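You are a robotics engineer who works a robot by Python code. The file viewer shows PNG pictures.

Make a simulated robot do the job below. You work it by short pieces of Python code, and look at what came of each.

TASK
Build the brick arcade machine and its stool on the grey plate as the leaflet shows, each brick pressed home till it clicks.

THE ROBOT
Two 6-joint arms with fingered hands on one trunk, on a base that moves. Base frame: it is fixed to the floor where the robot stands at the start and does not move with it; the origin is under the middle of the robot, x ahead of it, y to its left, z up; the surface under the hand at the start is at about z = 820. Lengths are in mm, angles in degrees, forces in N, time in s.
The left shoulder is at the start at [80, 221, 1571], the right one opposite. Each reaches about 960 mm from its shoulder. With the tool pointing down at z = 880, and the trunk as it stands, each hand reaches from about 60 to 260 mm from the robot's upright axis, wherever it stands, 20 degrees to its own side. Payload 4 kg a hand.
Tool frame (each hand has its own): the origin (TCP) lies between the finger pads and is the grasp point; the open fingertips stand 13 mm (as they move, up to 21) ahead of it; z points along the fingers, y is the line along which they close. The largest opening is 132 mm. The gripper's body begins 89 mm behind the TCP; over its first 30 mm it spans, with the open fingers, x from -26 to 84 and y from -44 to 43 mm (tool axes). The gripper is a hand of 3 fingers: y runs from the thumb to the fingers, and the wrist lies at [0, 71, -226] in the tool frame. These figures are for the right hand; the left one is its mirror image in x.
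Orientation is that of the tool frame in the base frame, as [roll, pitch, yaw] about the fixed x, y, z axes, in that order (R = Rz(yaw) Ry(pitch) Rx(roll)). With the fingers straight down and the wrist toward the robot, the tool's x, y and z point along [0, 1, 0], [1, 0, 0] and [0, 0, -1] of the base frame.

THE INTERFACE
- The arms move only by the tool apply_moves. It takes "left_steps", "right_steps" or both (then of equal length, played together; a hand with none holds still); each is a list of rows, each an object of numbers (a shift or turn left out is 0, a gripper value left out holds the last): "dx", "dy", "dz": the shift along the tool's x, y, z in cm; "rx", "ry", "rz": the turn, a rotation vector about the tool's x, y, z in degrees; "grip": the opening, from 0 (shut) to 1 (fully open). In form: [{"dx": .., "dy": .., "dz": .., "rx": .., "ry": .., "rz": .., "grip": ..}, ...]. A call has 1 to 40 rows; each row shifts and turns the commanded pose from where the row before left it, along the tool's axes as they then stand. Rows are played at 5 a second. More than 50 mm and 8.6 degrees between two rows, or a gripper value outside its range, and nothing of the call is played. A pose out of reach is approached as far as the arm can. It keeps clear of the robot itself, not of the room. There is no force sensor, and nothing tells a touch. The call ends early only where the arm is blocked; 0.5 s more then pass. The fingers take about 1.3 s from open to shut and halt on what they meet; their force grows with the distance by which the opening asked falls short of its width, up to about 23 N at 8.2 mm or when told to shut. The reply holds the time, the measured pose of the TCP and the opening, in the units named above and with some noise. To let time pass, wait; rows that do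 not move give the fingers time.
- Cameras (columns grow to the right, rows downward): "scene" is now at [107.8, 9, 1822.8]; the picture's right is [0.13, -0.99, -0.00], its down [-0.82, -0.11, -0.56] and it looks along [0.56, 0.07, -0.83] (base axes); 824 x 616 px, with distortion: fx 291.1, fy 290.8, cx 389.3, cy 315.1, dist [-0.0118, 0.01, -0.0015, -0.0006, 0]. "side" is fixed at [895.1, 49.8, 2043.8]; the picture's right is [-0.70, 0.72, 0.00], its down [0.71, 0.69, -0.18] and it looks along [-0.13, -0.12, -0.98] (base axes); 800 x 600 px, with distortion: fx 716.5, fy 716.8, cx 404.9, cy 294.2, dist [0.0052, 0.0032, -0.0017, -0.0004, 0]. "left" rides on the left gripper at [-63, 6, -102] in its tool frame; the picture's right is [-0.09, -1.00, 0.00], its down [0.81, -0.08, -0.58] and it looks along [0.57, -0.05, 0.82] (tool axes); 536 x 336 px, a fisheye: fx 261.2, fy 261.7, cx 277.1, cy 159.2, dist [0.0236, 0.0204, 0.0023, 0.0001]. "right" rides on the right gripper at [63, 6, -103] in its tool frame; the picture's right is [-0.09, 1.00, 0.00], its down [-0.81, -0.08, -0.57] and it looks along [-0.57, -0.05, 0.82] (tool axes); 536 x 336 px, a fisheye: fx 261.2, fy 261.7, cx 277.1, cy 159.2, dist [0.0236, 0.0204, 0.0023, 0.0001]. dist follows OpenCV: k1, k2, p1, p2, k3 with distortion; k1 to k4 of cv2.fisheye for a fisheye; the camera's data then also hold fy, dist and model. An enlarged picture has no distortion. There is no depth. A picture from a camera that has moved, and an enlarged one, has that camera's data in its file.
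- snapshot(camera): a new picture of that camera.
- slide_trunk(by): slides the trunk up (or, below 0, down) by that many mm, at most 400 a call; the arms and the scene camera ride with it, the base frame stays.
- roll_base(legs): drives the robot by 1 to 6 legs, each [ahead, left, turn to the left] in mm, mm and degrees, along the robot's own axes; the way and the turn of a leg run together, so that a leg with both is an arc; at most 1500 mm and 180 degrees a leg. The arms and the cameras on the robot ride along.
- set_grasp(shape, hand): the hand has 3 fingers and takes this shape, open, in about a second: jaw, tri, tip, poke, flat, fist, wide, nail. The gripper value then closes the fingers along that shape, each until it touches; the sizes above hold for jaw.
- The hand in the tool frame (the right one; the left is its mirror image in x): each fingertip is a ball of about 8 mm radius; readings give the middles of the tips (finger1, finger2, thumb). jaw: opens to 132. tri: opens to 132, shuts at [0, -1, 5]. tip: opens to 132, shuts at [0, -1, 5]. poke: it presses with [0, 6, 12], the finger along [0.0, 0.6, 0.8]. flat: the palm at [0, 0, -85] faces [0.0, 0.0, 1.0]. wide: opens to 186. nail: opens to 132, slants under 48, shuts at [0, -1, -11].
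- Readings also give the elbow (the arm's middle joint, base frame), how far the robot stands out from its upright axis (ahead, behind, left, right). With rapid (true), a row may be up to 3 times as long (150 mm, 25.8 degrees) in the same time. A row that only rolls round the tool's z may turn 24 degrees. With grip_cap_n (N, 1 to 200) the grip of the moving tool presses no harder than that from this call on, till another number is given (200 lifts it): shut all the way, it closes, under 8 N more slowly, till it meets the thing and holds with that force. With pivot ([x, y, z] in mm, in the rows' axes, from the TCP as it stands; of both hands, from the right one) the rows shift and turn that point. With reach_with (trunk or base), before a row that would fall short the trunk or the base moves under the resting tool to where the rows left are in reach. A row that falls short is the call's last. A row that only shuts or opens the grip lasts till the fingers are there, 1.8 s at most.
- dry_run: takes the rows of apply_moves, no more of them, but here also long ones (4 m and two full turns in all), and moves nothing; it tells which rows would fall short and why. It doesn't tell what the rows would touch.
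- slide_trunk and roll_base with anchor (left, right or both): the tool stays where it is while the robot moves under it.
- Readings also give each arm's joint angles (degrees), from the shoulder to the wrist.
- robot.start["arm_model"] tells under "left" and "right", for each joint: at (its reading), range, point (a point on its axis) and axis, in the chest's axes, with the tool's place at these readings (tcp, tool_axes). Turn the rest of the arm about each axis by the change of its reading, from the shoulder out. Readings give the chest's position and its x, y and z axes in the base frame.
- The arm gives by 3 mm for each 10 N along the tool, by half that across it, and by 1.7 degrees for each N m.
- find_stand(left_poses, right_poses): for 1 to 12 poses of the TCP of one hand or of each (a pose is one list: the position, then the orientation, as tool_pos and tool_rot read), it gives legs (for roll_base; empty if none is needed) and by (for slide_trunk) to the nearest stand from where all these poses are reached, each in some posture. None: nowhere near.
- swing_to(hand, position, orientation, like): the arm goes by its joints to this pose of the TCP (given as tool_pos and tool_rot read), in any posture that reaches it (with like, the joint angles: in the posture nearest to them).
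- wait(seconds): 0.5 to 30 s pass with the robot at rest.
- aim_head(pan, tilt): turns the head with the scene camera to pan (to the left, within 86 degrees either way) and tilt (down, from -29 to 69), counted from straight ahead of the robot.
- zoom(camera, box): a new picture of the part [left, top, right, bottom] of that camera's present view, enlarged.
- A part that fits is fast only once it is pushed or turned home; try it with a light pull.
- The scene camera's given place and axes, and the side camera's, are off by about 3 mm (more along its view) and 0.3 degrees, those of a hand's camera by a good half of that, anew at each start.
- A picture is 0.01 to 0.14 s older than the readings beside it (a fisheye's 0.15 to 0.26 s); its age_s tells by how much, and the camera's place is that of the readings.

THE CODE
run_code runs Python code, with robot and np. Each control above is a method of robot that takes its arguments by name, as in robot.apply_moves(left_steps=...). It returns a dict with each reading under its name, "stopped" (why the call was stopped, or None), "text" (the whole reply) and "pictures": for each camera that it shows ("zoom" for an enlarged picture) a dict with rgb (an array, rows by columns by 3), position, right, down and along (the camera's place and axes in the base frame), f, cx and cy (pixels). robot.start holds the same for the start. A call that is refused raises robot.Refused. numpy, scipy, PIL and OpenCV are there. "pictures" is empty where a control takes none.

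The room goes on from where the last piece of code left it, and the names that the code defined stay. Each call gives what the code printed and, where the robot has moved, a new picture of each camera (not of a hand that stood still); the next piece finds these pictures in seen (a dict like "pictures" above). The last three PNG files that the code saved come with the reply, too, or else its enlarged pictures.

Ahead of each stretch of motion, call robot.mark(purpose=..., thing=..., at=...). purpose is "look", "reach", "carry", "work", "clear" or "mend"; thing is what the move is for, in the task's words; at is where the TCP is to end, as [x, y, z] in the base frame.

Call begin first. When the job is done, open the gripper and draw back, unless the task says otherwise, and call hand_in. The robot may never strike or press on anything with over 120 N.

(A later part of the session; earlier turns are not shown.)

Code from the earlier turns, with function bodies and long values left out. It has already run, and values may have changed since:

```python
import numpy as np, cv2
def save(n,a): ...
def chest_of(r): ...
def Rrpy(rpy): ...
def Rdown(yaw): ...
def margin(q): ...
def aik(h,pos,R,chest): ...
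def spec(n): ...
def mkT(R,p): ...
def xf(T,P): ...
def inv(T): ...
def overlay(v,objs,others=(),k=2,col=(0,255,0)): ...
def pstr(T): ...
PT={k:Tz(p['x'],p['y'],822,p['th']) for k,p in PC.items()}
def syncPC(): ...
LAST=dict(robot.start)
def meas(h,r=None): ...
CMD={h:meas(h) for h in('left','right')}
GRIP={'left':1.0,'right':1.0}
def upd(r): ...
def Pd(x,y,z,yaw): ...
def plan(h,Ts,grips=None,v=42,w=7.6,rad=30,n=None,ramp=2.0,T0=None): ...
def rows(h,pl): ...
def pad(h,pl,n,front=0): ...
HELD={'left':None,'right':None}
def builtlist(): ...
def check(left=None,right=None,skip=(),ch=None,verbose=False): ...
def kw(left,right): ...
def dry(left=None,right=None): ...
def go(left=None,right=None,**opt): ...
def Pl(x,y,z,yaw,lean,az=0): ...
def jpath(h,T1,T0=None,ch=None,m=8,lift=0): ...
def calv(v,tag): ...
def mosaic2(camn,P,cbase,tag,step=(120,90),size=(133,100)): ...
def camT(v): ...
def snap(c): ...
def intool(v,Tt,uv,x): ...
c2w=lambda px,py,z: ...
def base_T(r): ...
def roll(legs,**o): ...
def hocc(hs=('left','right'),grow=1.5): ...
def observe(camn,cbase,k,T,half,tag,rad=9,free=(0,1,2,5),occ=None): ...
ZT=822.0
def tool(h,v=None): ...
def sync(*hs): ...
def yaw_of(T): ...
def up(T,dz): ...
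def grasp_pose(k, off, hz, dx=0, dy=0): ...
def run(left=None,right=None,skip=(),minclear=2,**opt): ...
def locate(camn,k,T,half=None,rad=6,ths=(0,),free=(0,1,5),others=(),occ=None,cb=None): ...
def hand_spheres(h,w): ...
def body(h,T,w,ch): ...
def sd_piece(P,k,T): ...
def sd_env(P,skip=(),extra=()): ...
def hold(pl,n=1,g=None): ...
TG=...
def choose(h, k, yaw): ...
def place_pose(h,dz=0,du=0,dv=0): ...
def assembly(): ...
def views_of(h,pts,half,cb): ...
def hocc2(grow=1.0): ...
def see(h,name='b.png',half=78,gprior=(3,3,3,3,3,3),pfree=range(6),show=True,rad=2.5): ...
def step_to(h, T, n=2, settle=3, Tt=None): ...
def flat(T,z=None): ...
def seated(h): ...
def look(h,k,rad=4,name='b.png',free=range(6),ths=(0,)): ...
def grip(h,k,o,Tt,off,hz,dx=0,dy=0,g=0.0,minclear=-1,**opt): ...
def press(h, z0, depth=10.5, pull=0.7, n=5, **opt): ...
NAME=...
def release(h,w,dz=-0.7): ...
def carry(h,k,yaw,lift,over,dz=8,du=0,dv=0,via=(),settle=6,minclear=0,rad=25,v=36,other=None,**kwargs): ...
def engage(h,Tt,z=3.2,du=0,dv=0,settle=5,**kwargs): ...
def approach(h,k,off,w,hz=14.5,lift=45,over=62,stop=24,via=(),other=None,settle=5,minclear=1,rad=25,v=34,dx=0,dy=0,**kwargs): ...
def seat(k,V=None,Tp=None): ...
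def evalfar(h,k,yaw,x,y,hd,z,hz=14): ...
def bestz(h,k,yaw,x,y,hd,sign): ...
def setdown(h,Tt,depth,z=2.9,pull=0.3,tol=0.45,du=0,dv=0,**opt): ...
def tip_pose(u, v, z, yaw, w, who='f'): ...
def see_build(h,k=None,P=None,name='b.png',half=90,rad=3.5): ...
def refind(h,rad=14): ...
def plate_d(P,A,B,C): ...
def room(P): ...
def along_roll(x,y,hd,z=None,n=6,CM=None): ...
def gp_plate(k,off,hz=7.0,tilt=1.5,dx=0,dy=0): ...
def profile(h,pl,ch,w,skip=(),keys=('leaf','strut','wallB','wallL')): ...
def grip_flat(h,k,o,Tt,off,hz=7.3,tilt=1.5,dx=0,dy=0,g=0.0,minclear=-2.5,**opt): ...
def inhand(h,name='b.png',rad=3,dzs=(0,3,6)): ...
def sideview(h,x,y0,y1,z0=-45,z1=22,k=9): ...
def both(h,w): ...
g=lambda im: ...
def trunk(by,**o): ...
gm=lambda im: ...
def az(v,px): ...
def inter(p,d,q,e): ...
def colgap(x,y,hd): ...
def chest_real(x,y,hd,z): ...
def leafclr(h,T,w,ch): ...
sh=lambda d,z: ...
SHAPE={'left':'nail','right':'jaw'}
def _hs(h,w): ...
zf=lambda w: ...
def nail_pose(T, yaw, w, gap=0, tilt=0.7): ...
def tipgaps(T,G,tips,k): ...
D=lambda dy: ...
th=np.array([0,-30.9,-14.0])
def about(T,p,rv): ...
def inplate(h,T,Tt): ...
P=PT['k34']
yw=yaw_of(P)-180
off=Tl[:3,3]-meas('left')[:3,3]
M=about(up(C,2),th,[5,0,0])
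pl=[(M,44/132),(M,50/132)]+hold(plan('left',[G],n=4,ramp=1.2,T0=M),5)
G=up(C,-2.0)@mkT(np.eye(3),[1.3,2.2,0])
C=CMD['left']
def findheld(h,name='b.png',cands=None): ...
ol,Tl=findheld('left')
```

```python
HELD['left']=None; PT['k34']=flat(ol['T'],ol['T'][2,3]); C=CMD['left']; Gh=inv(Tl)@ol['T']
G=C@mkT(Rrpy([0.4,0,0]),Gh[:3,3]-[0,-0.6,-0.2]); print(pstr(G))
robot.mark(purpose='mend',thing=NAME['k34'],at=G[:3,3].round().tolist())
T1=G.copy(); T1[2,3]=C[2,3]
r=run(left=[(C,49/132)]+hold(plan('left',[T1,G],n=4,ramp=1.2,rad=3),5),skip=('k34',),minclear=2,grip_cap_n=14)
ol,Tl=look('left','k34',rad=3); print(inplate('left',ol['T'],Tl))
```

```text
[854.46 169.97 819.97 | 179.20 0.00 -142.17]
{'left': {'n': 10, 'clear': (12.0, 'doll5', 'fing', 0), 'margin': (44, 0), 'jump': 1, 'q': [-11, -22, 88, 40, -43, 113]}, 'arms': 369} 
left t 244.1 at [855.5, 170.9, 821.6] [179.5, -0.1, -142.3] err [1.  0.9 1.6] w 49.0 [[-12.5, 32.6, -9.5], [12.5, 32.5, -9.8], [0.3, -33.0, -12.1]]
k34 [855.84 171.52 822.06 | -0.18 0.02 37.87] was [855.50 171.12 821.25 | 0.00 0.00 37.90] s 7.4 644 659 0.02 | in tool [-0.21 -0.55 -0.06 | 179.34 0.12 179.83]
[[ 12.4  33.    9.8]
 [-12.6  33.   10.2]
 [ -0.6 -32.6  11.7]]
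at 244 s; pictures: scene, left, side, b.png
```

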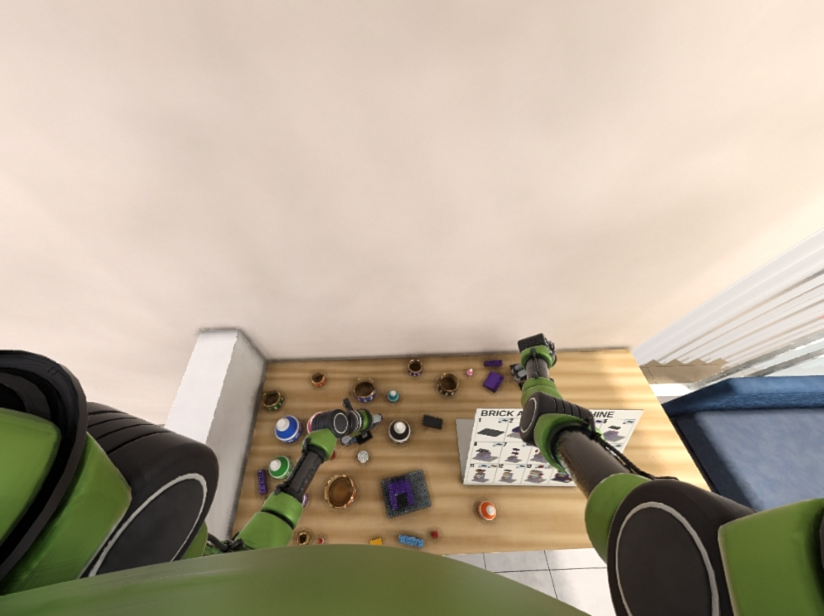

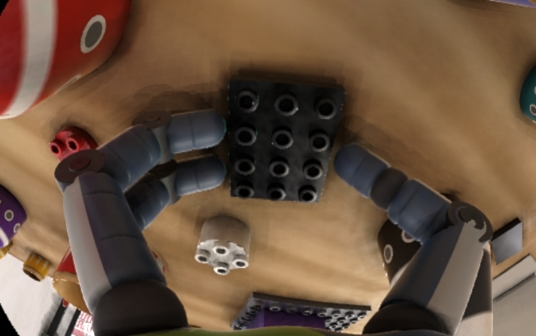

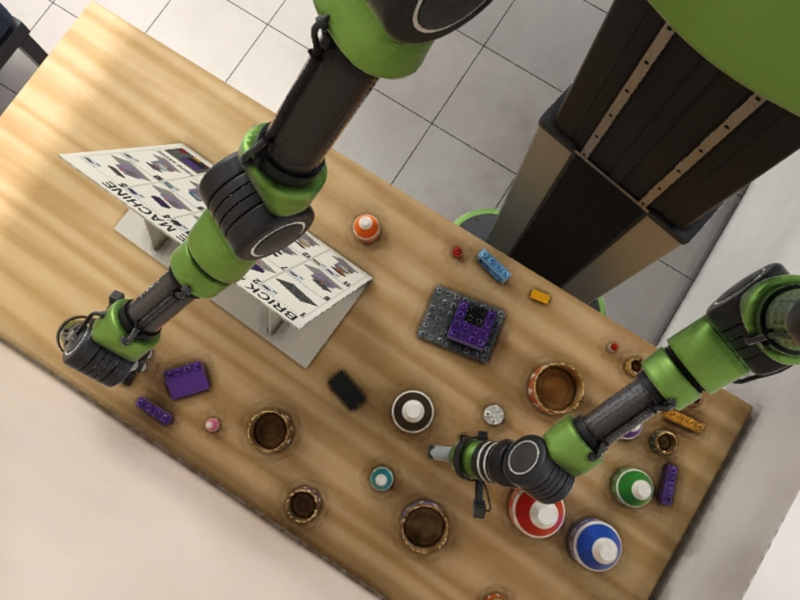

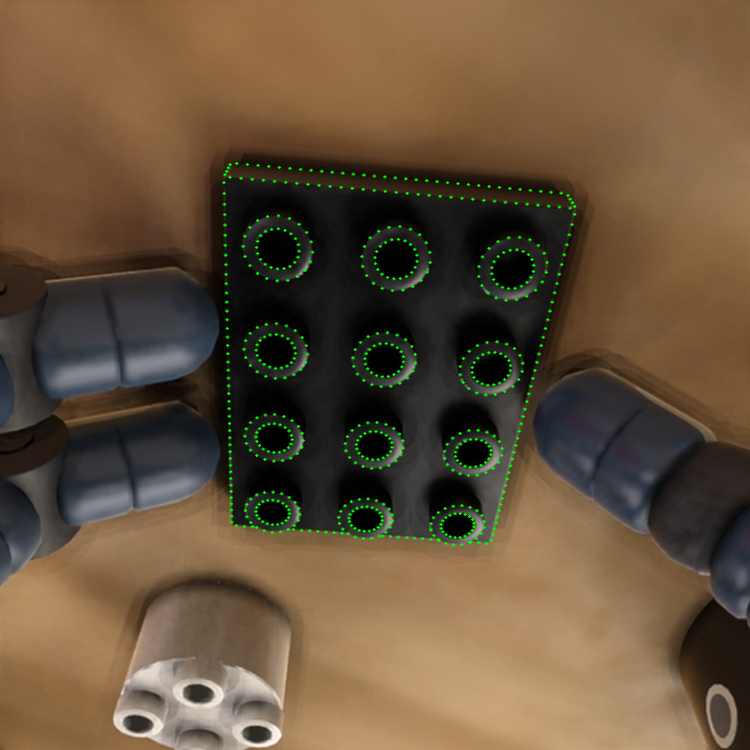

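```python
C=CMD['left']
r=go(left=[(C,30/132),(C,None),(C,None),(C,None),(C,None)],grip_cap_n=14)
ol,Tl=look('left','k34',rad=3); print(inplate('left',ol['T'],Tl))
```

```text
left t 246.0 at [854.9, 171.1, 821.8] [179.6, -0.1, -142.3] err [0.4 1.1 1.8] w 35.9 [[-11.9, 27.3, -9.9], [12.2, 27.0, -11.6], [-0.3, -26.2, -13.2]]
k34 [856.54 169.73 822.01 | 0.04 0.34 37.74] was [855.50 171.12 821.25 | 0.00 0.00 37.90] s 7.6 575 592 0.02 | in tool [0.07 -1.43 1.00 | 179.68 -0.20 -179.97]
[[ 11.9  28.7  11.1]
 [-12.2  28.4  12.7]
 [  0.3 -24.8  14.1]]
at 246 s; pictures: scene, left, side, b.png
```

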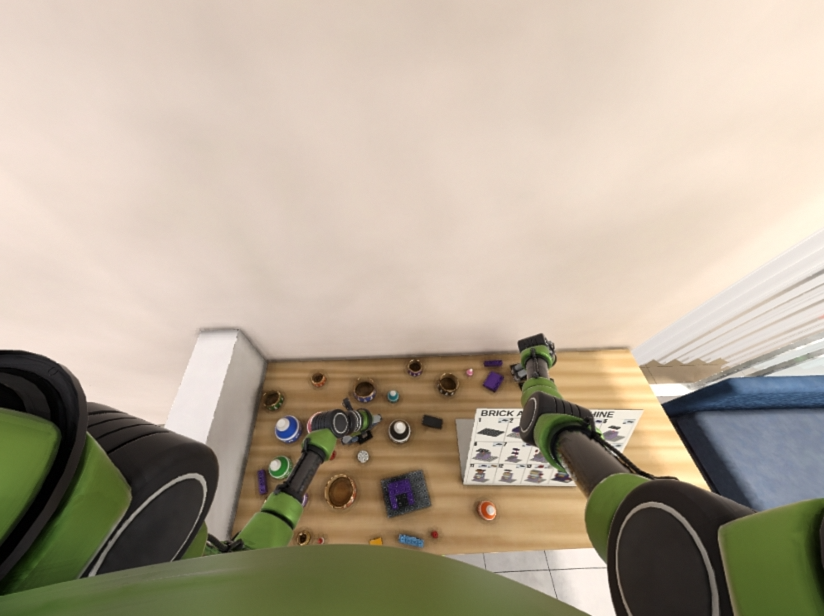

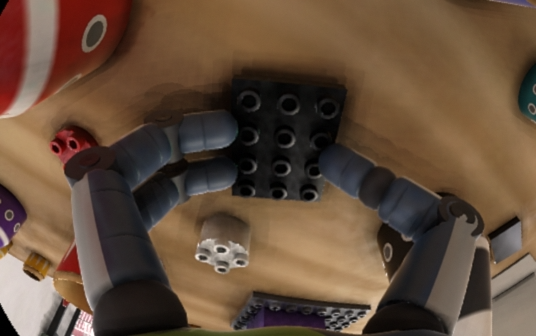

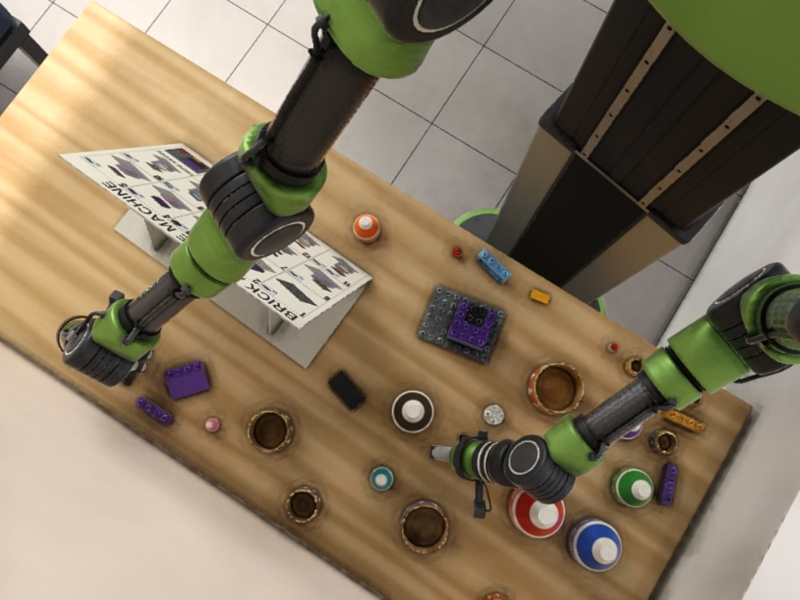

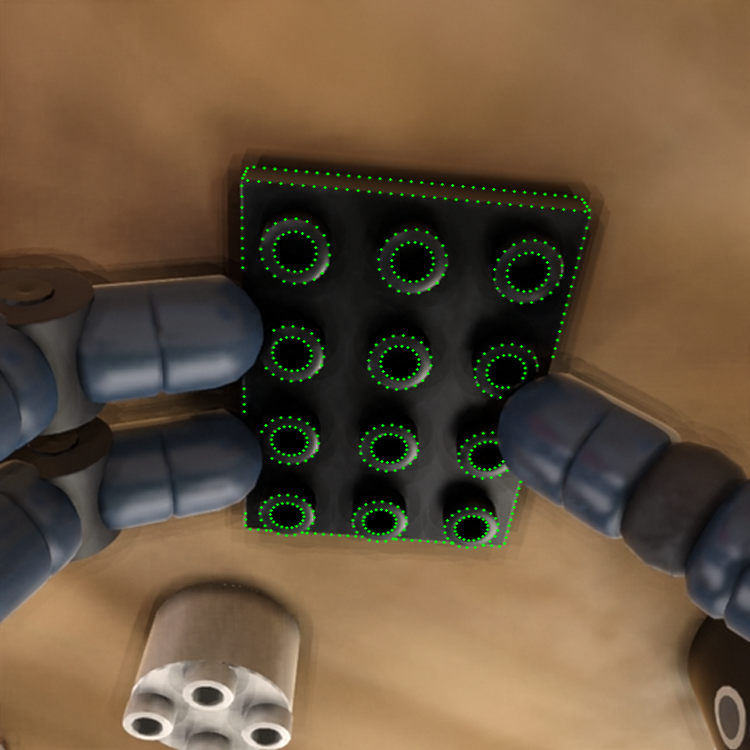

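```python
C=CMD['left']; HELD['left']=('k34',inv(Tl)@ol['T'])
robot.mark(purpose='carry',thing=NAME['k34'],at=up(C,10)[:3,3].round().tolist())
r=go(left=[(up(C,3),None),(up(C,7),None),(up(C,10),None),(up(C,10),None),(up(C,10),None),(up(C,10),None)])
ol,Tl=findheld('left')
```

```text
left t 247.7 at [855.9, 170.8, 830.4] [179.5, -0.1, -142.3] err [1.4 0.8 0.4] w 31.4 [[-12.2, 23.8, -11.1], [12.7, 23.5, -10.5], [0.0, -23.0, -13.3]]
in hand [0.18 -2.14 3.06 | -179.81 -0.00 178.87] was [0.07 -1.43 1.00 | 179.68 -0.20 -179.97] world [855.38 169.71 827.95 | 0.65 0.15 38.94] 545 564 0.03
[[12.9, 25.7, 14.1], [-12.0, 25.9, 13.5], [-0.2, -20.8, 16.4]]
at 248 s; pictures: scene, left, side, b.png
```

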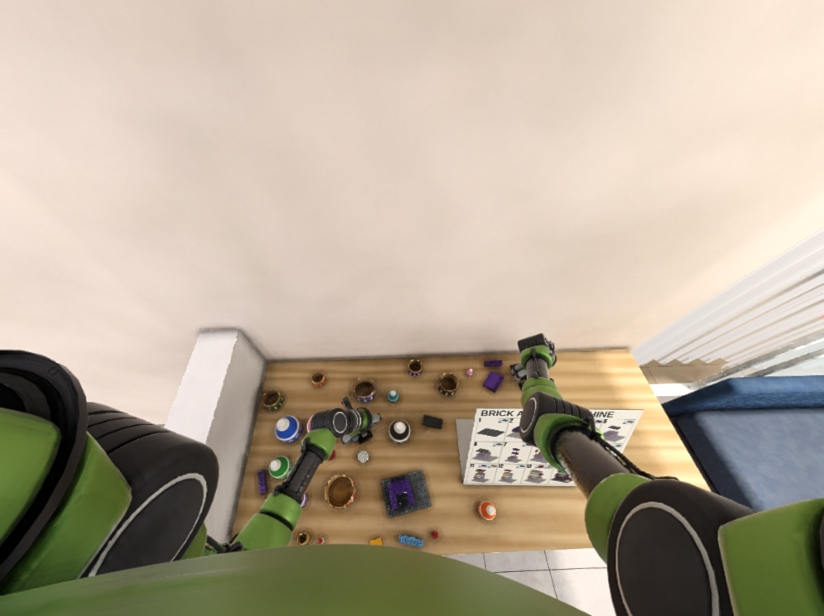

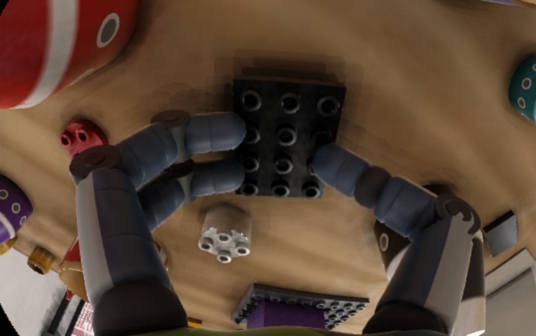

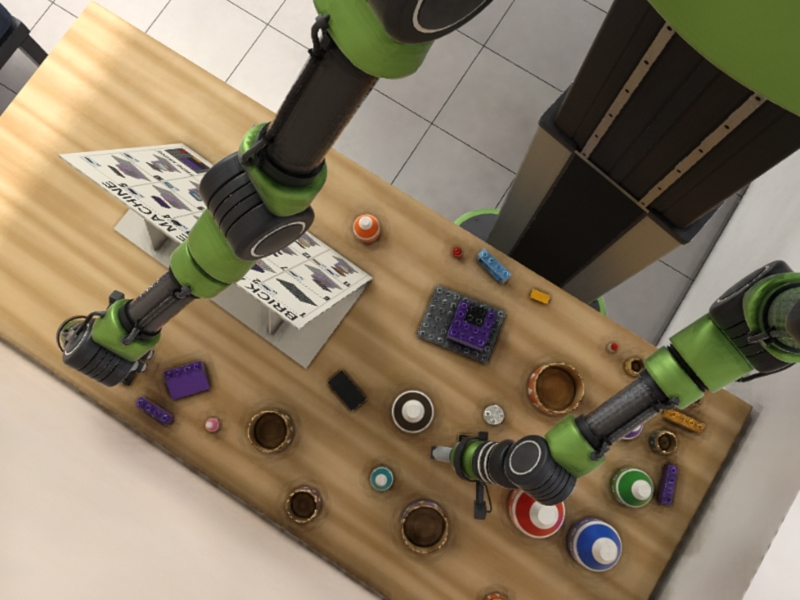

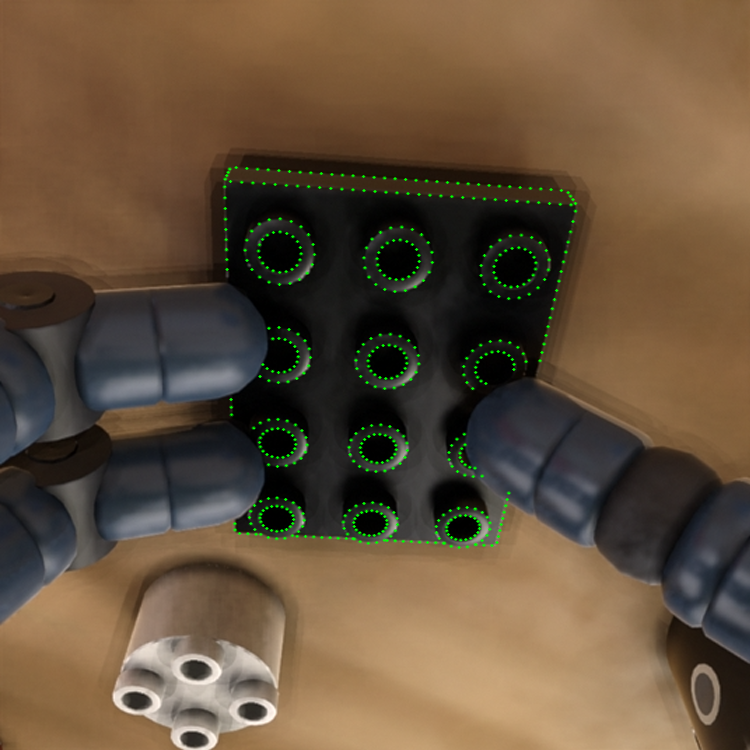

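```python
C=CMD['left']; HELD['left']=('k34',inv(Tl)@ol['T'])
r=go(left=[(C,0.0),(C,None),(C,None),(C,None)],grip_cap_n=8)
ol,Tl=findheld('left'); HELD['left']=('k34',inv(Tl)@ol['T'])
# can the build be served from this stand?
ch=chest_of(LAST); H0=dict(HELD); HELD['left']=None
for h,k,yaws in(('right','k24',(-157,23,-67)),('left','k34',(113,-67,-157))):
    for yaw in yaws:
        p=xf(PT['plate'],TG[k][:3]); out=[]
        for dz in(3,50,95):
            c=check(**{h:[(Pd(p[0],p[1],p[2]+dz,yaw),40/132)]},ch=ch)[h]; out.append((c['margin'][0],c['q']))
        print(h,k,yaw,out)
HELD.update(H0)
```

```text
left t 248.7 at [855.9, 170.8, 830.4] [179.5, -0.1, -142.3] err [1.4 0.8 0.4] w 31.0 [[-12.2, 23.8, -11.1], [12.7, 23.5, -10.5], [0.0, -23.0, -13.3]]
in hand [0.13 -2.00 3.30 | 179.49 0.28 178.96] was [0.18 -2.14 3.06 | -179.81 -0.00 178.87] world [855.42 169.87 827.70 | -0.04 -0.14 38.84] 539 555 0.04
[[12.9, 25.4, 14.6], [-12.0, 25.6, 14.1], [-0.2, -21.1, 16.4]]
right k24 -157 [(3, [-79, -13, 91, -22, -112, -34]), (-4, [-79, -15, 100, -23, -119, -38]), (-11, [-79, -16, 109, -25, -126, -41])]
right k24 23 [(38, [-53, -28, 101, 41, -57, 104]), (36, [-53, -30, 111, 38, -62, 109]), (28, [-53, -32, 119, 36, -68, 114])]
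right k24 -67 [(22, [-85, -27, 101, -42, -61, -99]), (22, [-85, -29, 110, -39, -67, -104]), (22, [-85, -31, 119, -38, -72, -109])]
left k34 113 [(32, [-64, -18, 95, 40, -83, 77]), (26, [-64, -20, 104, 40, -89, 82]), (20, [-64, -21, 112, 40, -95, 87])]
left k34 -67 [(12, [-95, -14, 91, -36, -96, -62]), (12, [-95, -16, 101, -37, -102, -67]), (7, [-95, -17, 109, -38, -108, -71])]
left k34 -157 [(18, [-84, -27, 101, -17, -36, -154]), (15, [-84, -29, 110, -15, -43, -157]), (12, [-84, -31, 119, -13, -49, -160])]
at 249 s; pictures: scene, side, b.png
```

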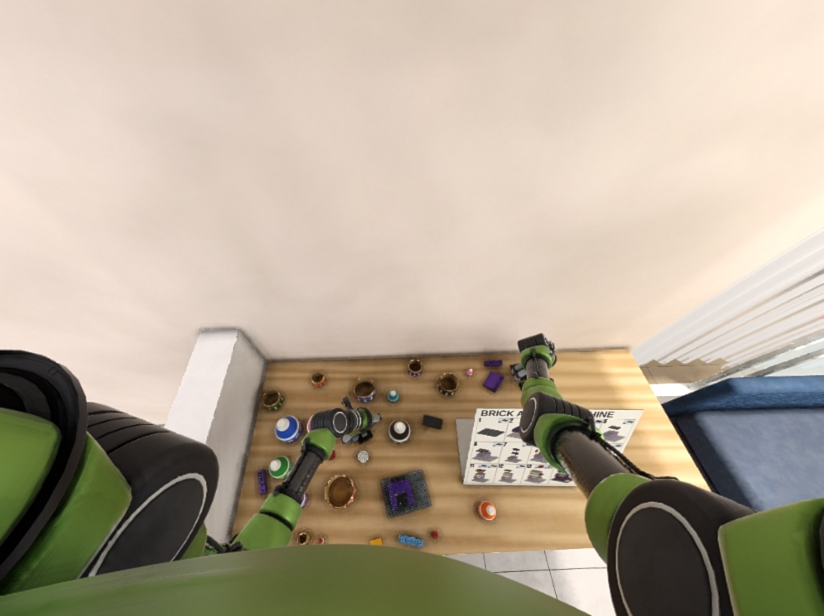

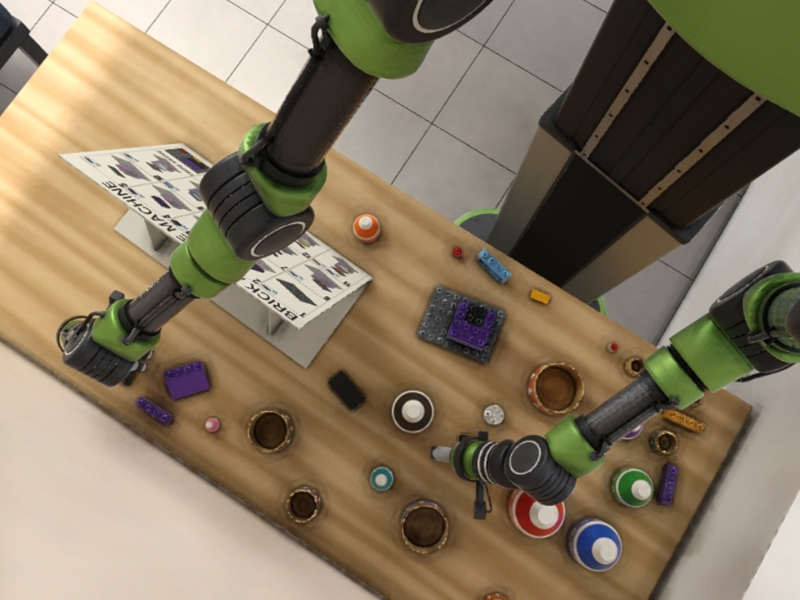

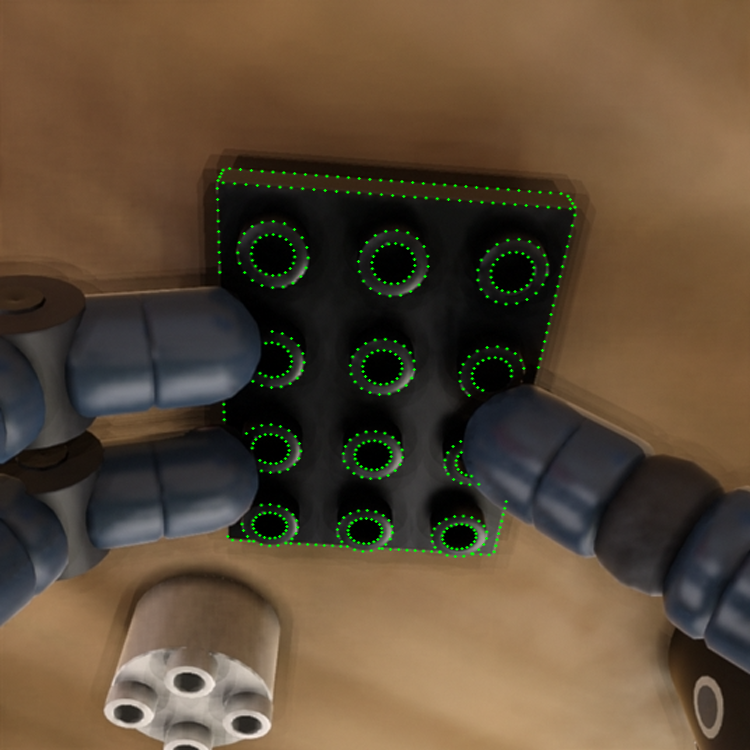

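```python
o,Tt=look('right','k24',rad=4,name=None); PT['k24']=flat(o['T'],822); CMD['right']=Tt
def stud_pose(k,yaw,zin=4.0,dy=2.0,dx=0,tilt=0.4):
    T=PT[k]; G=Pd(T[0,3],T[1,3],T[2,3]+zin,yaw); G[:3,3]+=G[:3,:3]@[dx,dy,0]; return G@mkT(Rrpy([-tilt,0,0]),[0,0,0])
G=stud_pose('k24',yaw_of(PT['k24'])-90); H=up(G,46)
SHAPE['right']='jaw'; print(check(right=[(H,1.0)],skip=('k24',))['right'], leafclr('right',H,132,chest_of(LAST)),leafclr('right',G,50,chest_of(LAST)))
robot.mark(purpose='reach',thing=NAME['k24'],at=G[:3,3].round().tolist())
r=run(right=plan('right',[up(Tt,26),H],v=16,rad=15,ramp=1.5),skip=('k44',),minclear=2)
r=upd(robot.set_grasp(shape='nail',hand='right')); GRIP['right']=1.0; SHAPE['right']='nail'
r=go(right=[(H,50/132)]+hold(plan('right',[up(G,16)],n=4,ramp=1.5),5),grip_cap_n=200)
o,Tt=look('right','k24',rad=3); print(inplate('right',o['T'],Tt))
ol,Tl=findheld('left',name='c.png')
```

```text
k24 [1104.66 -382.92 821.41 | 0.87 0.33 -68.97] was [1105.26 -383.56 822.00 | 0.00 0.00 -69.00] s 7.7 499 499 0.04 | in tool [36.50 -0.29 21.46 | -178.78 0.46 -89.92]
{'n': 1, 'clear': (28.3, 'slope', 'fing', 0), 'margin': (55, 0), 'jump': 0, 'q': [18, 17, 57, -39, -54, -109]} (40, 55) (31, 37)
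{'right': {'n': 6, 'clear': (8.9, 'k24', 'fing', 0), 'margin': (32, 0), 'jump': 7, 'q': [18, 17, 57, -39, -54, -109]}, 'arms': 342} 
right t 250.3 at [1104.0, -381.8, 871.0] [179.8, 0.2, -158.9] err [ 0.1 -0.8 -1. ] w 53.8 [[12.6, 34.9, 5.2], [-12.2, 34.8, 5.1], [-0.2, -35.8, 4.8]]
right t 255.1 at [1105.7, -383.0, 841.4] [179.8, 0.1, -158.9] err [ 1.8 -2.  -0.6] w 50.3 [[11.9, 33.7, -9.3], [-12.7, 32.9, -9.3], [0.0, -33.5, -11.5]]
k24 [1104.72 -384.05 821.56 | -0.24 0.05 -68.87] was [1104.66 -382.92 822.00 | 0.00 0.00 -68.97] s 7.7 483 484 0.01 | in tool [1.41 -2.10 19.70 | 179.69 0.05 -90.02]
[[-35.8 -10.6  29. ]
 [-35.   14.   29.1]
 [ 31.4   1.2  31.2]]
in hand [0.08 -2.07 3.36 | 179.22 0.53 178.92] was [0.13 -2.00 3.30 | 179.49 0.28 178.96] world [855.50 169.83 827.55 | -0.31 -0.39 38.88] 538 555 0.01
[[12.9, 25.4, 14.7], [-12.0, 25.6, 14.3], [-0.2, -21.1, 16.4]]
at 255 s; pictures: scene, right, side, b.png, c.png
```

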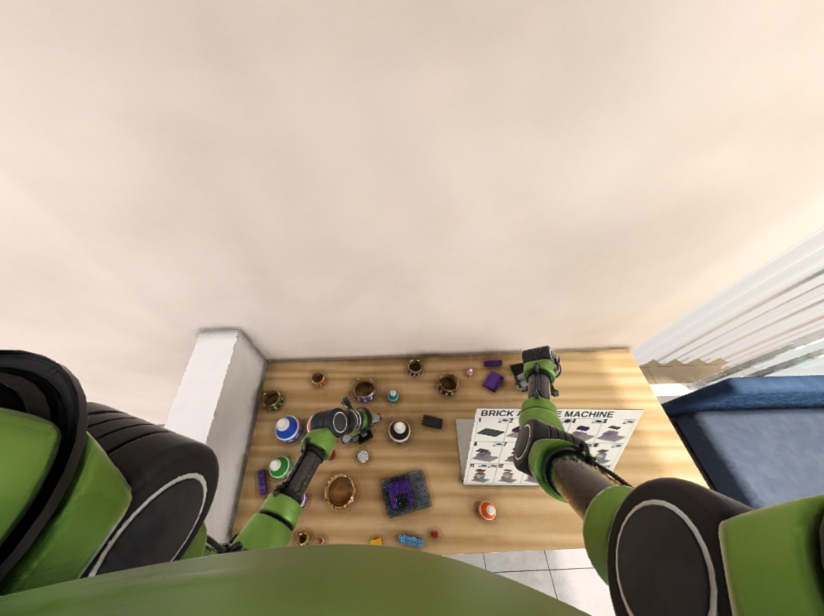

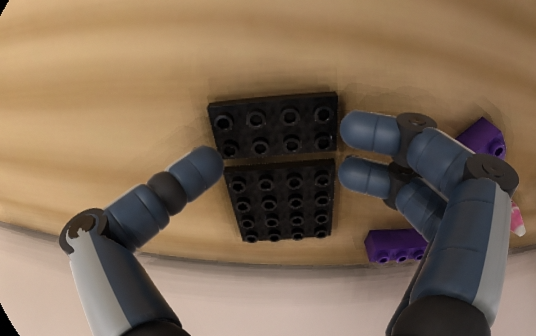

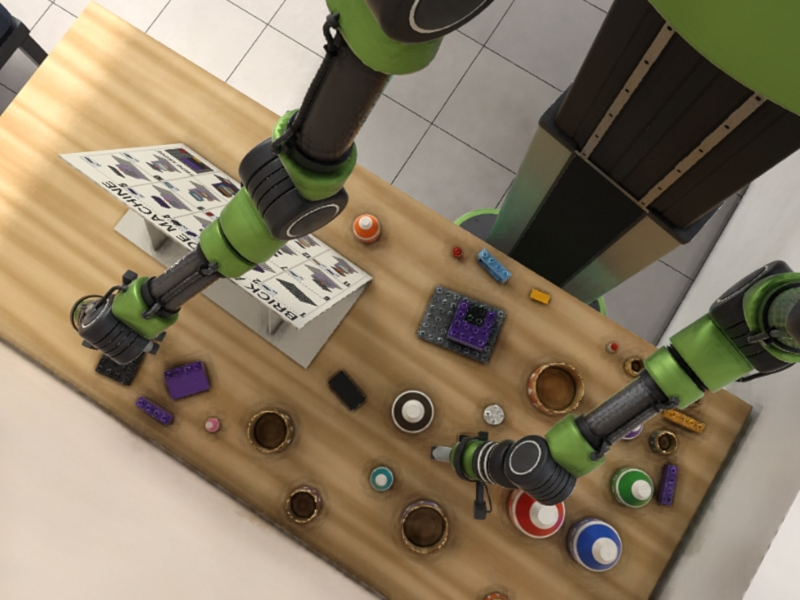

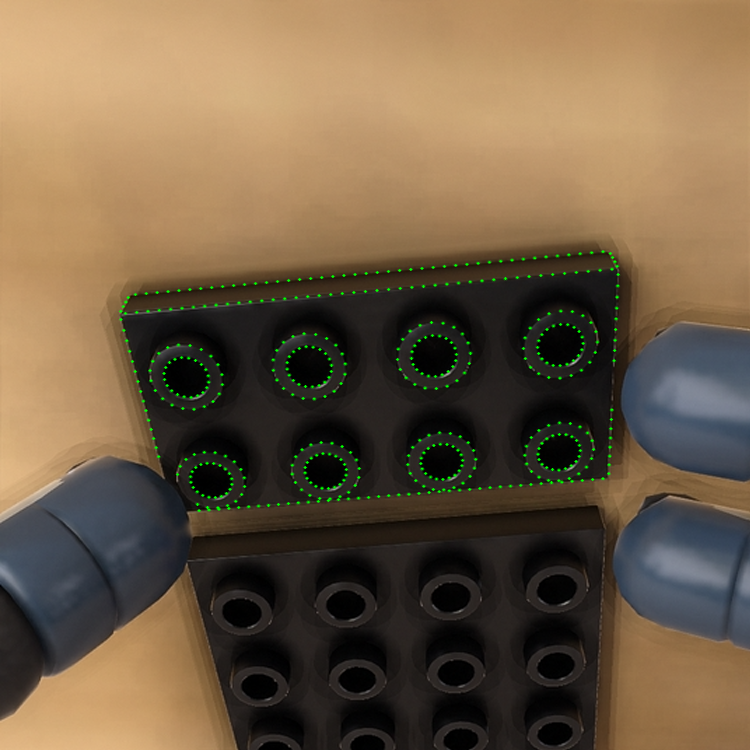

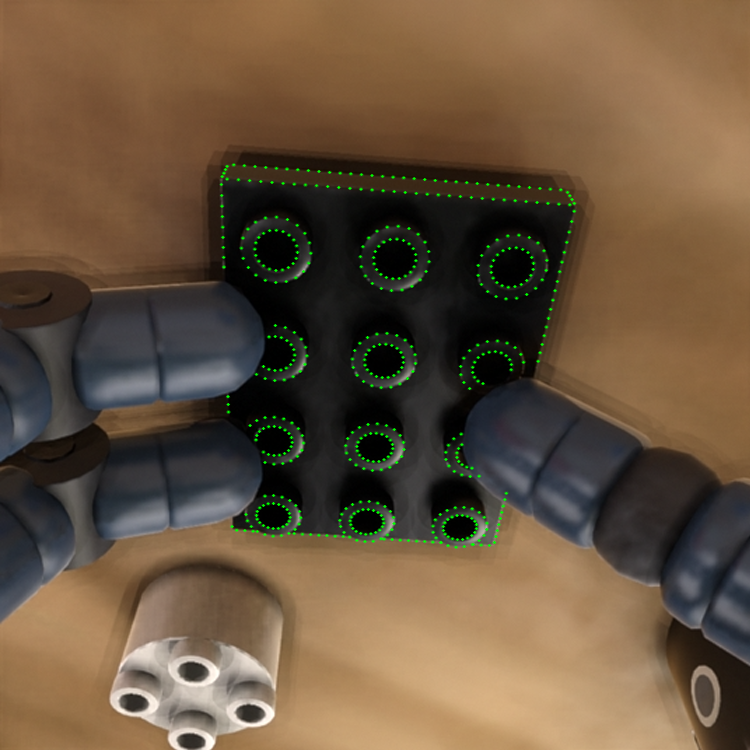

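```python
C=CMD['right']; Gh=inv(Tt)@o['T']; G=C@mkT(Rrpy([-0.3,0,0]),Gh[:3,3]-[0,-1.4,3.5])
T1=G.copy(); T1[2,3]=C[2,3]-4
r=go(right=hold(plan('right',[T1,G],n=4,ramp=1.2,rad=3),4))
PT['k24']=flat(o['T'],o['T'][2,3]); o,Tt=look('right','k24',rad=3,name=None); print(inplate('right',o['T'],Tt).tolist())
Gh=inv(Tt)@o['T']
if abs(Gh[0,3])<1.3 and 2.6<Gh[2,3]<4.9:
    r=go(right=[(G,30/132),(G,None),(G,None),(G,None)],grip_cap_n=8)
o,Tt=look('right','k24',rad=3); print(inplate('right',o['T'],Tt).tolist())
```

```text
right t 256.8 at [1102.4, -383.0, 825.6] [179.2, 0.2, -158.9] err [-0.4 -0.9 -0.2] w 50.1 [[11.9, 33.7, -9.3], [-12.7, 32.9, -9.3], [0.0, -33.5, -11.5]]
k24 [1103.60 -383.84 821.53 | -0.12 0.11 -69.14] was [1104.72 -384.05 821.56 | 0.00 0.00 -68.87] s 7.4 403 416 0.01 | in tool [-1.31 -0.91 3.95 | 179.73 0.70 -89.77]
[[-34.4, -13.4, 13.6], [-33.7, 11.2, 13.7], [32.8, -1.3, 15.0]]
k24 [1103.60 -383.84 821.54 | -0.11 0.11 -69.15] was [1104.72 -384.05 821.56 | 0.00 0.00 -68.87] s 7.4 402 416 0.01 | in tool [-1.31 -0.91 3.95 | 179.74 0.70 -89.77]
[[-34.4, -13.4, 13.6], [-33.7, 11.2, 13.7], [32.8, -1.2, 15.0]]
at 257 s; pictures: scene, right, side, b.png
```

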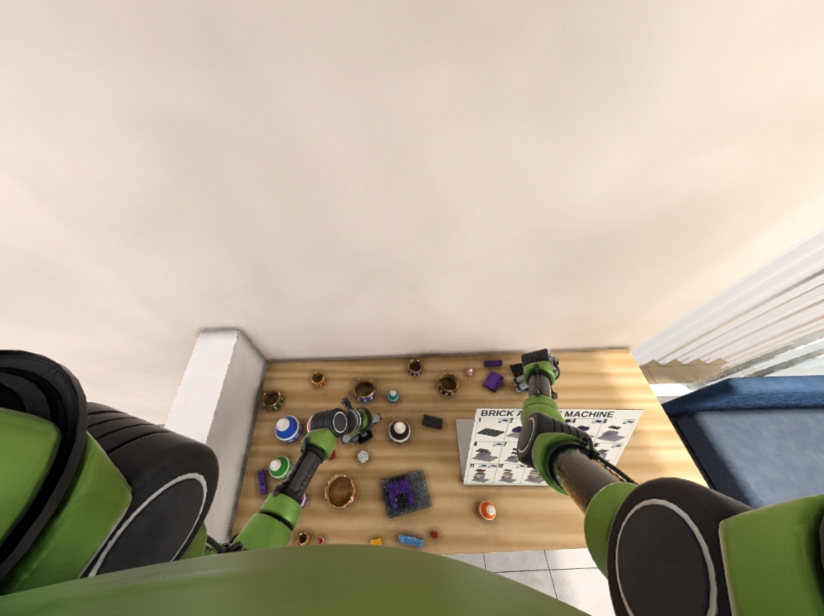

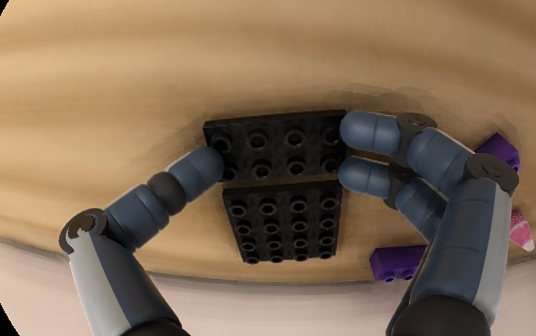

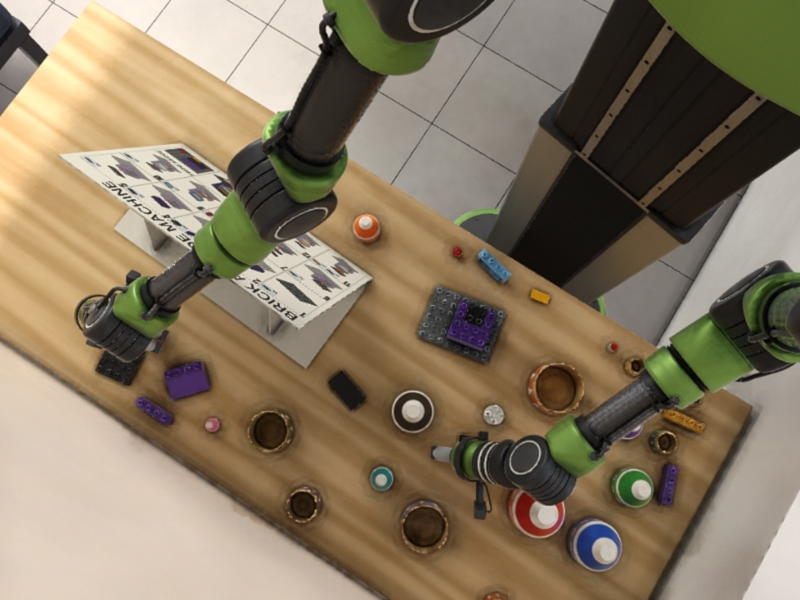

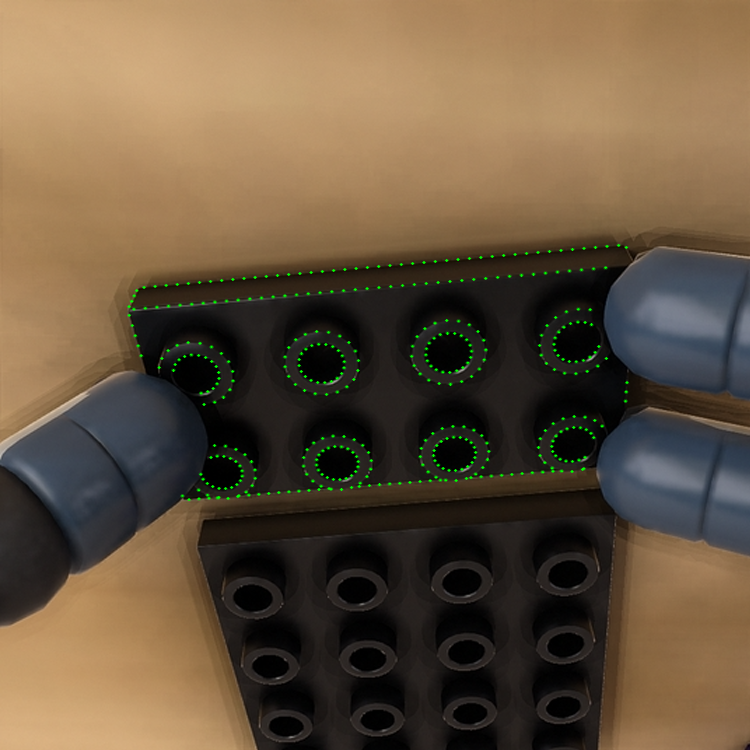

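```python
C=CMD['right']; G=up(C,0.3)@mkT(np.eye(3),[-1.2,0,0])
r=go(right=[(G,None),(G,None),(G,30/132),(G,None),(G,None)],grip_cap_n=8)
o,Tt=look('right','k24',rad=3,name='c.png'); print(inplate('right',o['T'],Tt).tolist())
HELD['right']=('k24',inv(Tt)@o['T'])
if 40<LAST['right_gripper_width']<50:
    robot.mark(purpose='carry',thing=NAME['k24'],at=[875,-18,990])
    r=go(right=[(up(G,3),None),(up(G,7),None),(up(G,10),None),(up(G,10),None),(up(G,10),None),(up(G,10),None)])
    o,Tt=findheld('right')
```

```text
right t 258.4 at [1104.6, -382.7, 827.0] [179.1, 0.1, -158.9] err [ 0.6 -1.   0.9] w 49.5 [[12.5, 32.5, -10.1], [-11.9, 32.5, -8.6], [0.8, -32.1, -10.8]]
k24 [1104.83 -382.58 822.09 | -0.22 -0.72 -69.09] was [1104.72 -384.05 821.56 | 0.00 0.00 -68.87] s 7.4 402 417 0.01 | in tool [0.52 0.30 4.15 | 179.68 1.56 -89.78]
[[-31.7, -12.2, 15.1], [-31.9, 12.2, 13.7], [32.8, -0.2, 14.1]]
right t 259.7 at [1104.1, -382.7, 835.3] [179.2, 0.2, -158.8] err [ 0.1 -1.  -0.8] w 49.5 [[12.5, 32.5, -10.1], [-11.9, 32.5, -8.6], [0.8, -32.1, -10.8]]
in hand [0.47 -0.08 3.99 | 179.68 1.55 -89.85] was [0.52 0.30 4.15 | 179.68 1.56 -89.78] world [1105.00 -382.55 829.97 | -0.20 -0.74 -69.10] 410 415 0.08
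[[-32.2, -12.2, 14.9], [-32.3, 12.2, 13.5], [32.4, -0.3, 13.9]]
at 260 s; pictures: scene, right, side, c.png, b.png
```

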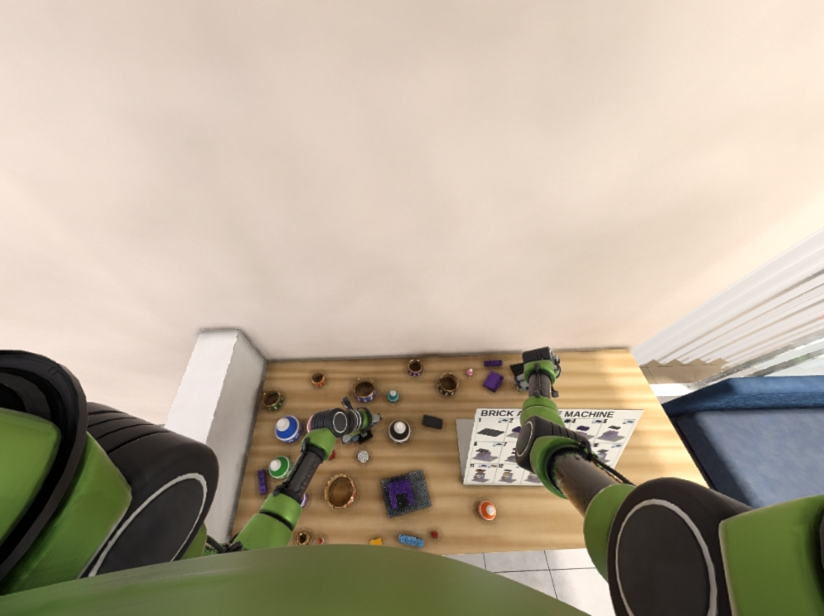

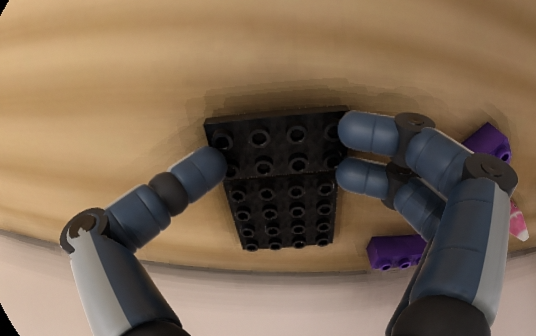

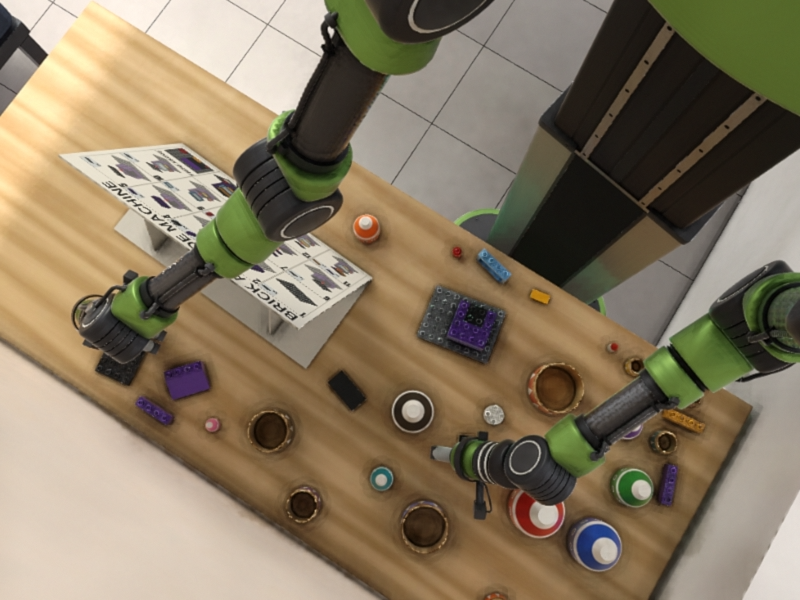

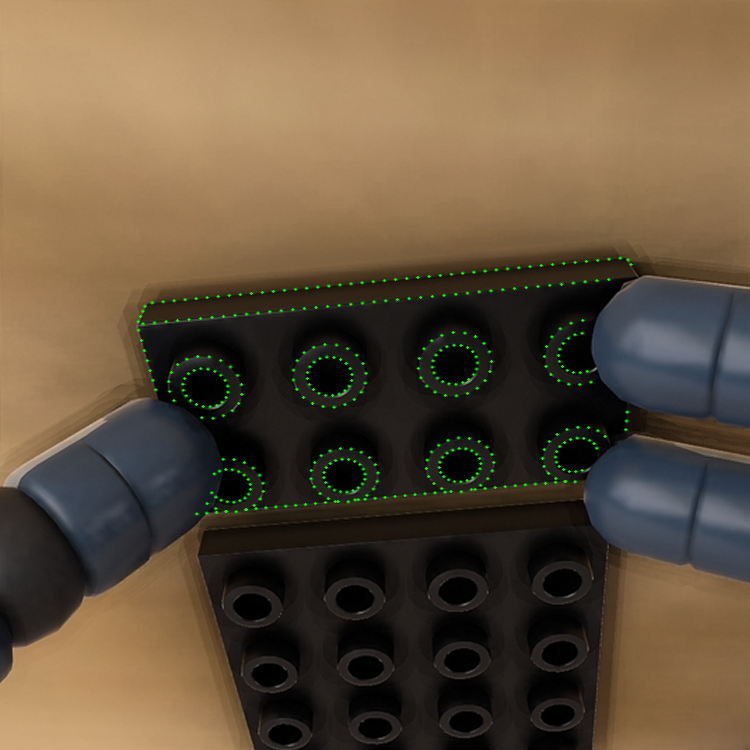

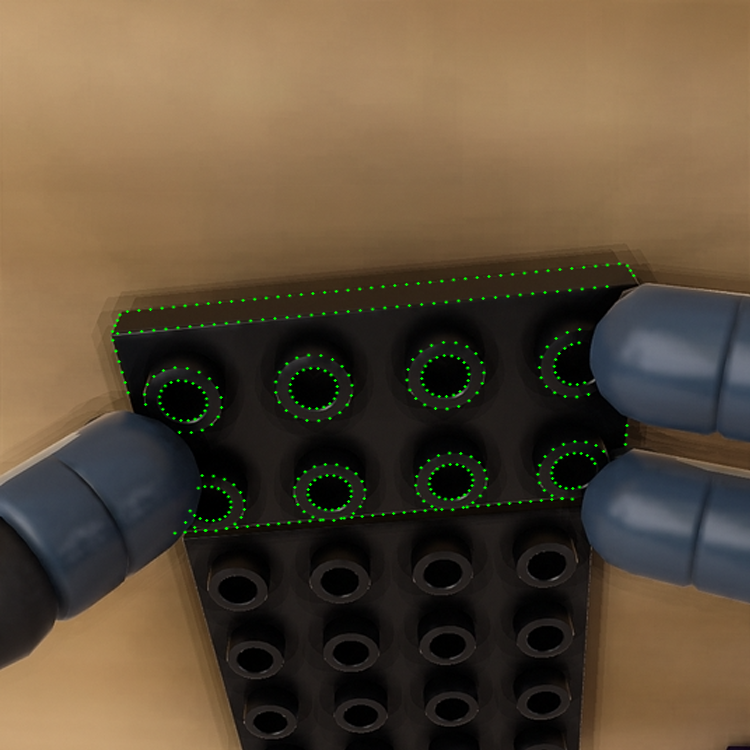

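```python
HELD['right']=('k24',inv(Tt)@o['T']); HELD['left']=('k34',inv(Tl)@ol['T'])
def mg(h,k,yaw,ch,dzs=(0,55),zt=4,P=None):
    p=xf(PT['plate'],TG[k][:3]) if P is None else P; out=[]
    for dz in dzs:
        s=aik(h,np.array([p[0],p[1],p[2]+zt+dz]),Rdown(yaw),ch)
        if not s: return -99,0
        q=s[0][0]; out.append(min(margin(q),q[2]-10))
    return round(min(out)),int(np.sign(q[3]))
for x in(330,380,420,460,500):
  for y,hd in((31,2),(0,0),(60,2),(31,10),(31,-8)):
    ch=chest_real(x,y,hd,1578)
    print((x,y,hd),'R-157',mg('right','k24',-157,ch),'L113',mg('left','k34',113,ch),'| R-67',mg('right','p14L',-67,ch,zt=18),'L-67',mg('left','p14L',-67,ch,zt=18),'L113',mg('left','p14L',113,ch,zt=18),'L-157',mg('left','k44',-157,ch),'R-157 top',mg('right','slope',-157,ch,zt=15,dzs=(0,35)))
```

```text
(330, 31, 2) R-157 (13, -1) L113 (6, 1) | R-67 (10, -1) L-67 (36, -1) L113 (-1, 1) L-157 (32, 1) R-157 top (7, -1)
(330, 0, 0) R-157 (12, -1) L113 (4, 1) | R-67 (14, -1) L-67 (38, -1) L113 (-4, 1) L-157 (36, 1) R-157 top (6, -1)
(330, 60, 2) R-157 (15, -1) L113 (9, 1) | R-67 (4, -1) L-67 (34, -1) L113 (1, 1) L-157 (27, 1) R-157 top (9, -1)
(330, 31, 10) R-157 (11, -1) L113 (6, 1) | R-67 (12, -1) L-67 (38, -1) L113 (-1, 1) L-157 (34, 1) R-157 top (5, -1)
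(330, 31, -8) R-157 (15, -1) L113 (6, 1) | R-67 (6, -1) L-67 (34, -1) L113 (-2, 1) L-157 (30, 1) R-157 top (9, -1)
(380, 31, 2) R-157 (9, -1) L113 (8, 1) | R-67 (18, -1) L-67 (32, -1) L113 (-1, 1) L-157 (26, 1) R-157 top (3, -1)
(380, 0, 0) R-157 (8, -1) L113 (6, 1) | R-67 (21, -1) L-67 (34, -1) L113 (-3, 1) L-157 (32, 1) R-157 top (2, -1)
(380, 60, 2) R-157 (11, -1) L113 (10, 1) | R-67 (12, -1) L-67 (30, -1) L113 (2, 1) L-157 (21, 1) R-157 top (5, -1)
(380, 31, 10) R-157 (8, -1) L113 (7, 1) | R-67 (21, -1) L-67 (34, -1) L113 (-1, 1) L-157 (29, 1) R-157 top (2, -1)
(380, 31, -8) R-157 (12, -1) L113 (9, 1) | R-67 (13, -1) L-67 (30, -1) L113 (0, 1) L-157 (24, 1) R-157 top (6, -1)
(420, 31, 2) R-157 (6, -1) L113 (10, 1) | R-67 (26, -1) L-67 (28, -1) L113 (1, 1) L-157 (21, 1) R-157 top (0, -1)
(420, 0, 0) R-157 (5, -1) L113 (8, 1) | R-67 (29, -1) L-67 (31, -1) L113 (-2, 1) L-157 (27, 1) R-157 top (-1, -1)
(420, 60, 2) R-157 (8, -1) L113 (12, 1) | R-67 (21, -1) L-67 (26, -1) L113 (3, 1) L-157 (15, 1) R-157 top (2, -1)
(420, 31, 10) R-157 (4, -1) L113 (9, 1) | R-67 (30, -1) L-67 (31, -1) L113 (0, 1) L-157 (24, 1) R-157 top (-2, -1)
(420, 31, -8) R-157 (8, -1) L113 (12, 1) | R-67 (19, -1) L-67 (26, -1) L113 (2, 1) L-157 (16, 1) R-157 top (2, -1)
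(460, 31, 2) R-157 (3, -1) L113 (13, 1) | R-67 (31, -1) L-67 (24, -1) L113 (3, 1) L-157 (13, 1) R-157 top (-4, -1)
(460, 0, 0) R-157 (2, -1) L113 (12, 1) | R-67 (34, -1) L-67 (26, -1) L113 (1, 1) L-157 (19, 1) R-157 top (-5, -1)
(460, 60, 2) R-157 (5, -1) L113 (15, 1) | R-67 (28, -1) L-67 (23, -1) L113 (5, 1) L-157 (7, 1) R-157 top (-2, -1)
(460, 31, 10) R-157 (1, -1) L113 (11, 1) | R-67 (28, -1) L-67 (27, -1) L113 (2, 1) L-157 (18, 1) R-157 top (-5, -1)
(460, 31, -8) R-157 (5, -1) L113 (16, 1) | R-67 (27, -1) L-67 (21, -1) L113 (5, 1) L-157 (6, 1) R-157 top (-1, -1)
(500, 31, 2) R-157 (-1, -1) L113 (18, 1) | R-67 (29, -1) L-67 (20, -1) L113 (6, 1) L-157 (2, 1) R-157 top (-7, -1)
(500, 0, 0) R-157 (-1, -1) L113 (16, 1) | R-67 (32, -1) L-67 (21, -1) L113 (5, 1) L-157 (7, 1) R-157 top (-8, -1)
(500, 60, 2) R-157 (1, -1) L113 (19, 1) | R-67 (27, -1) L-67 (18, -1) L113 (9, 1) L-157 (-3, 1) R-157 top (-5, -1)
(500, 31, 10) R-157 (-2, -1) L113 (15, 1) | R-67 (27, -1) L-67 (23, -1) L113 (4, 1) L-157 (10, 1) R-157 top (-9, -1)
(500, 31, -8) R-157 (2, -1) L113 (21, 1) | R-67 (31, -1) L-67 (16, -1) L113 (9, 1) L-157 (-7, -1) R-157 top (-4, -1)
at 260 s; pictures: none, as the robot has not moved
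```

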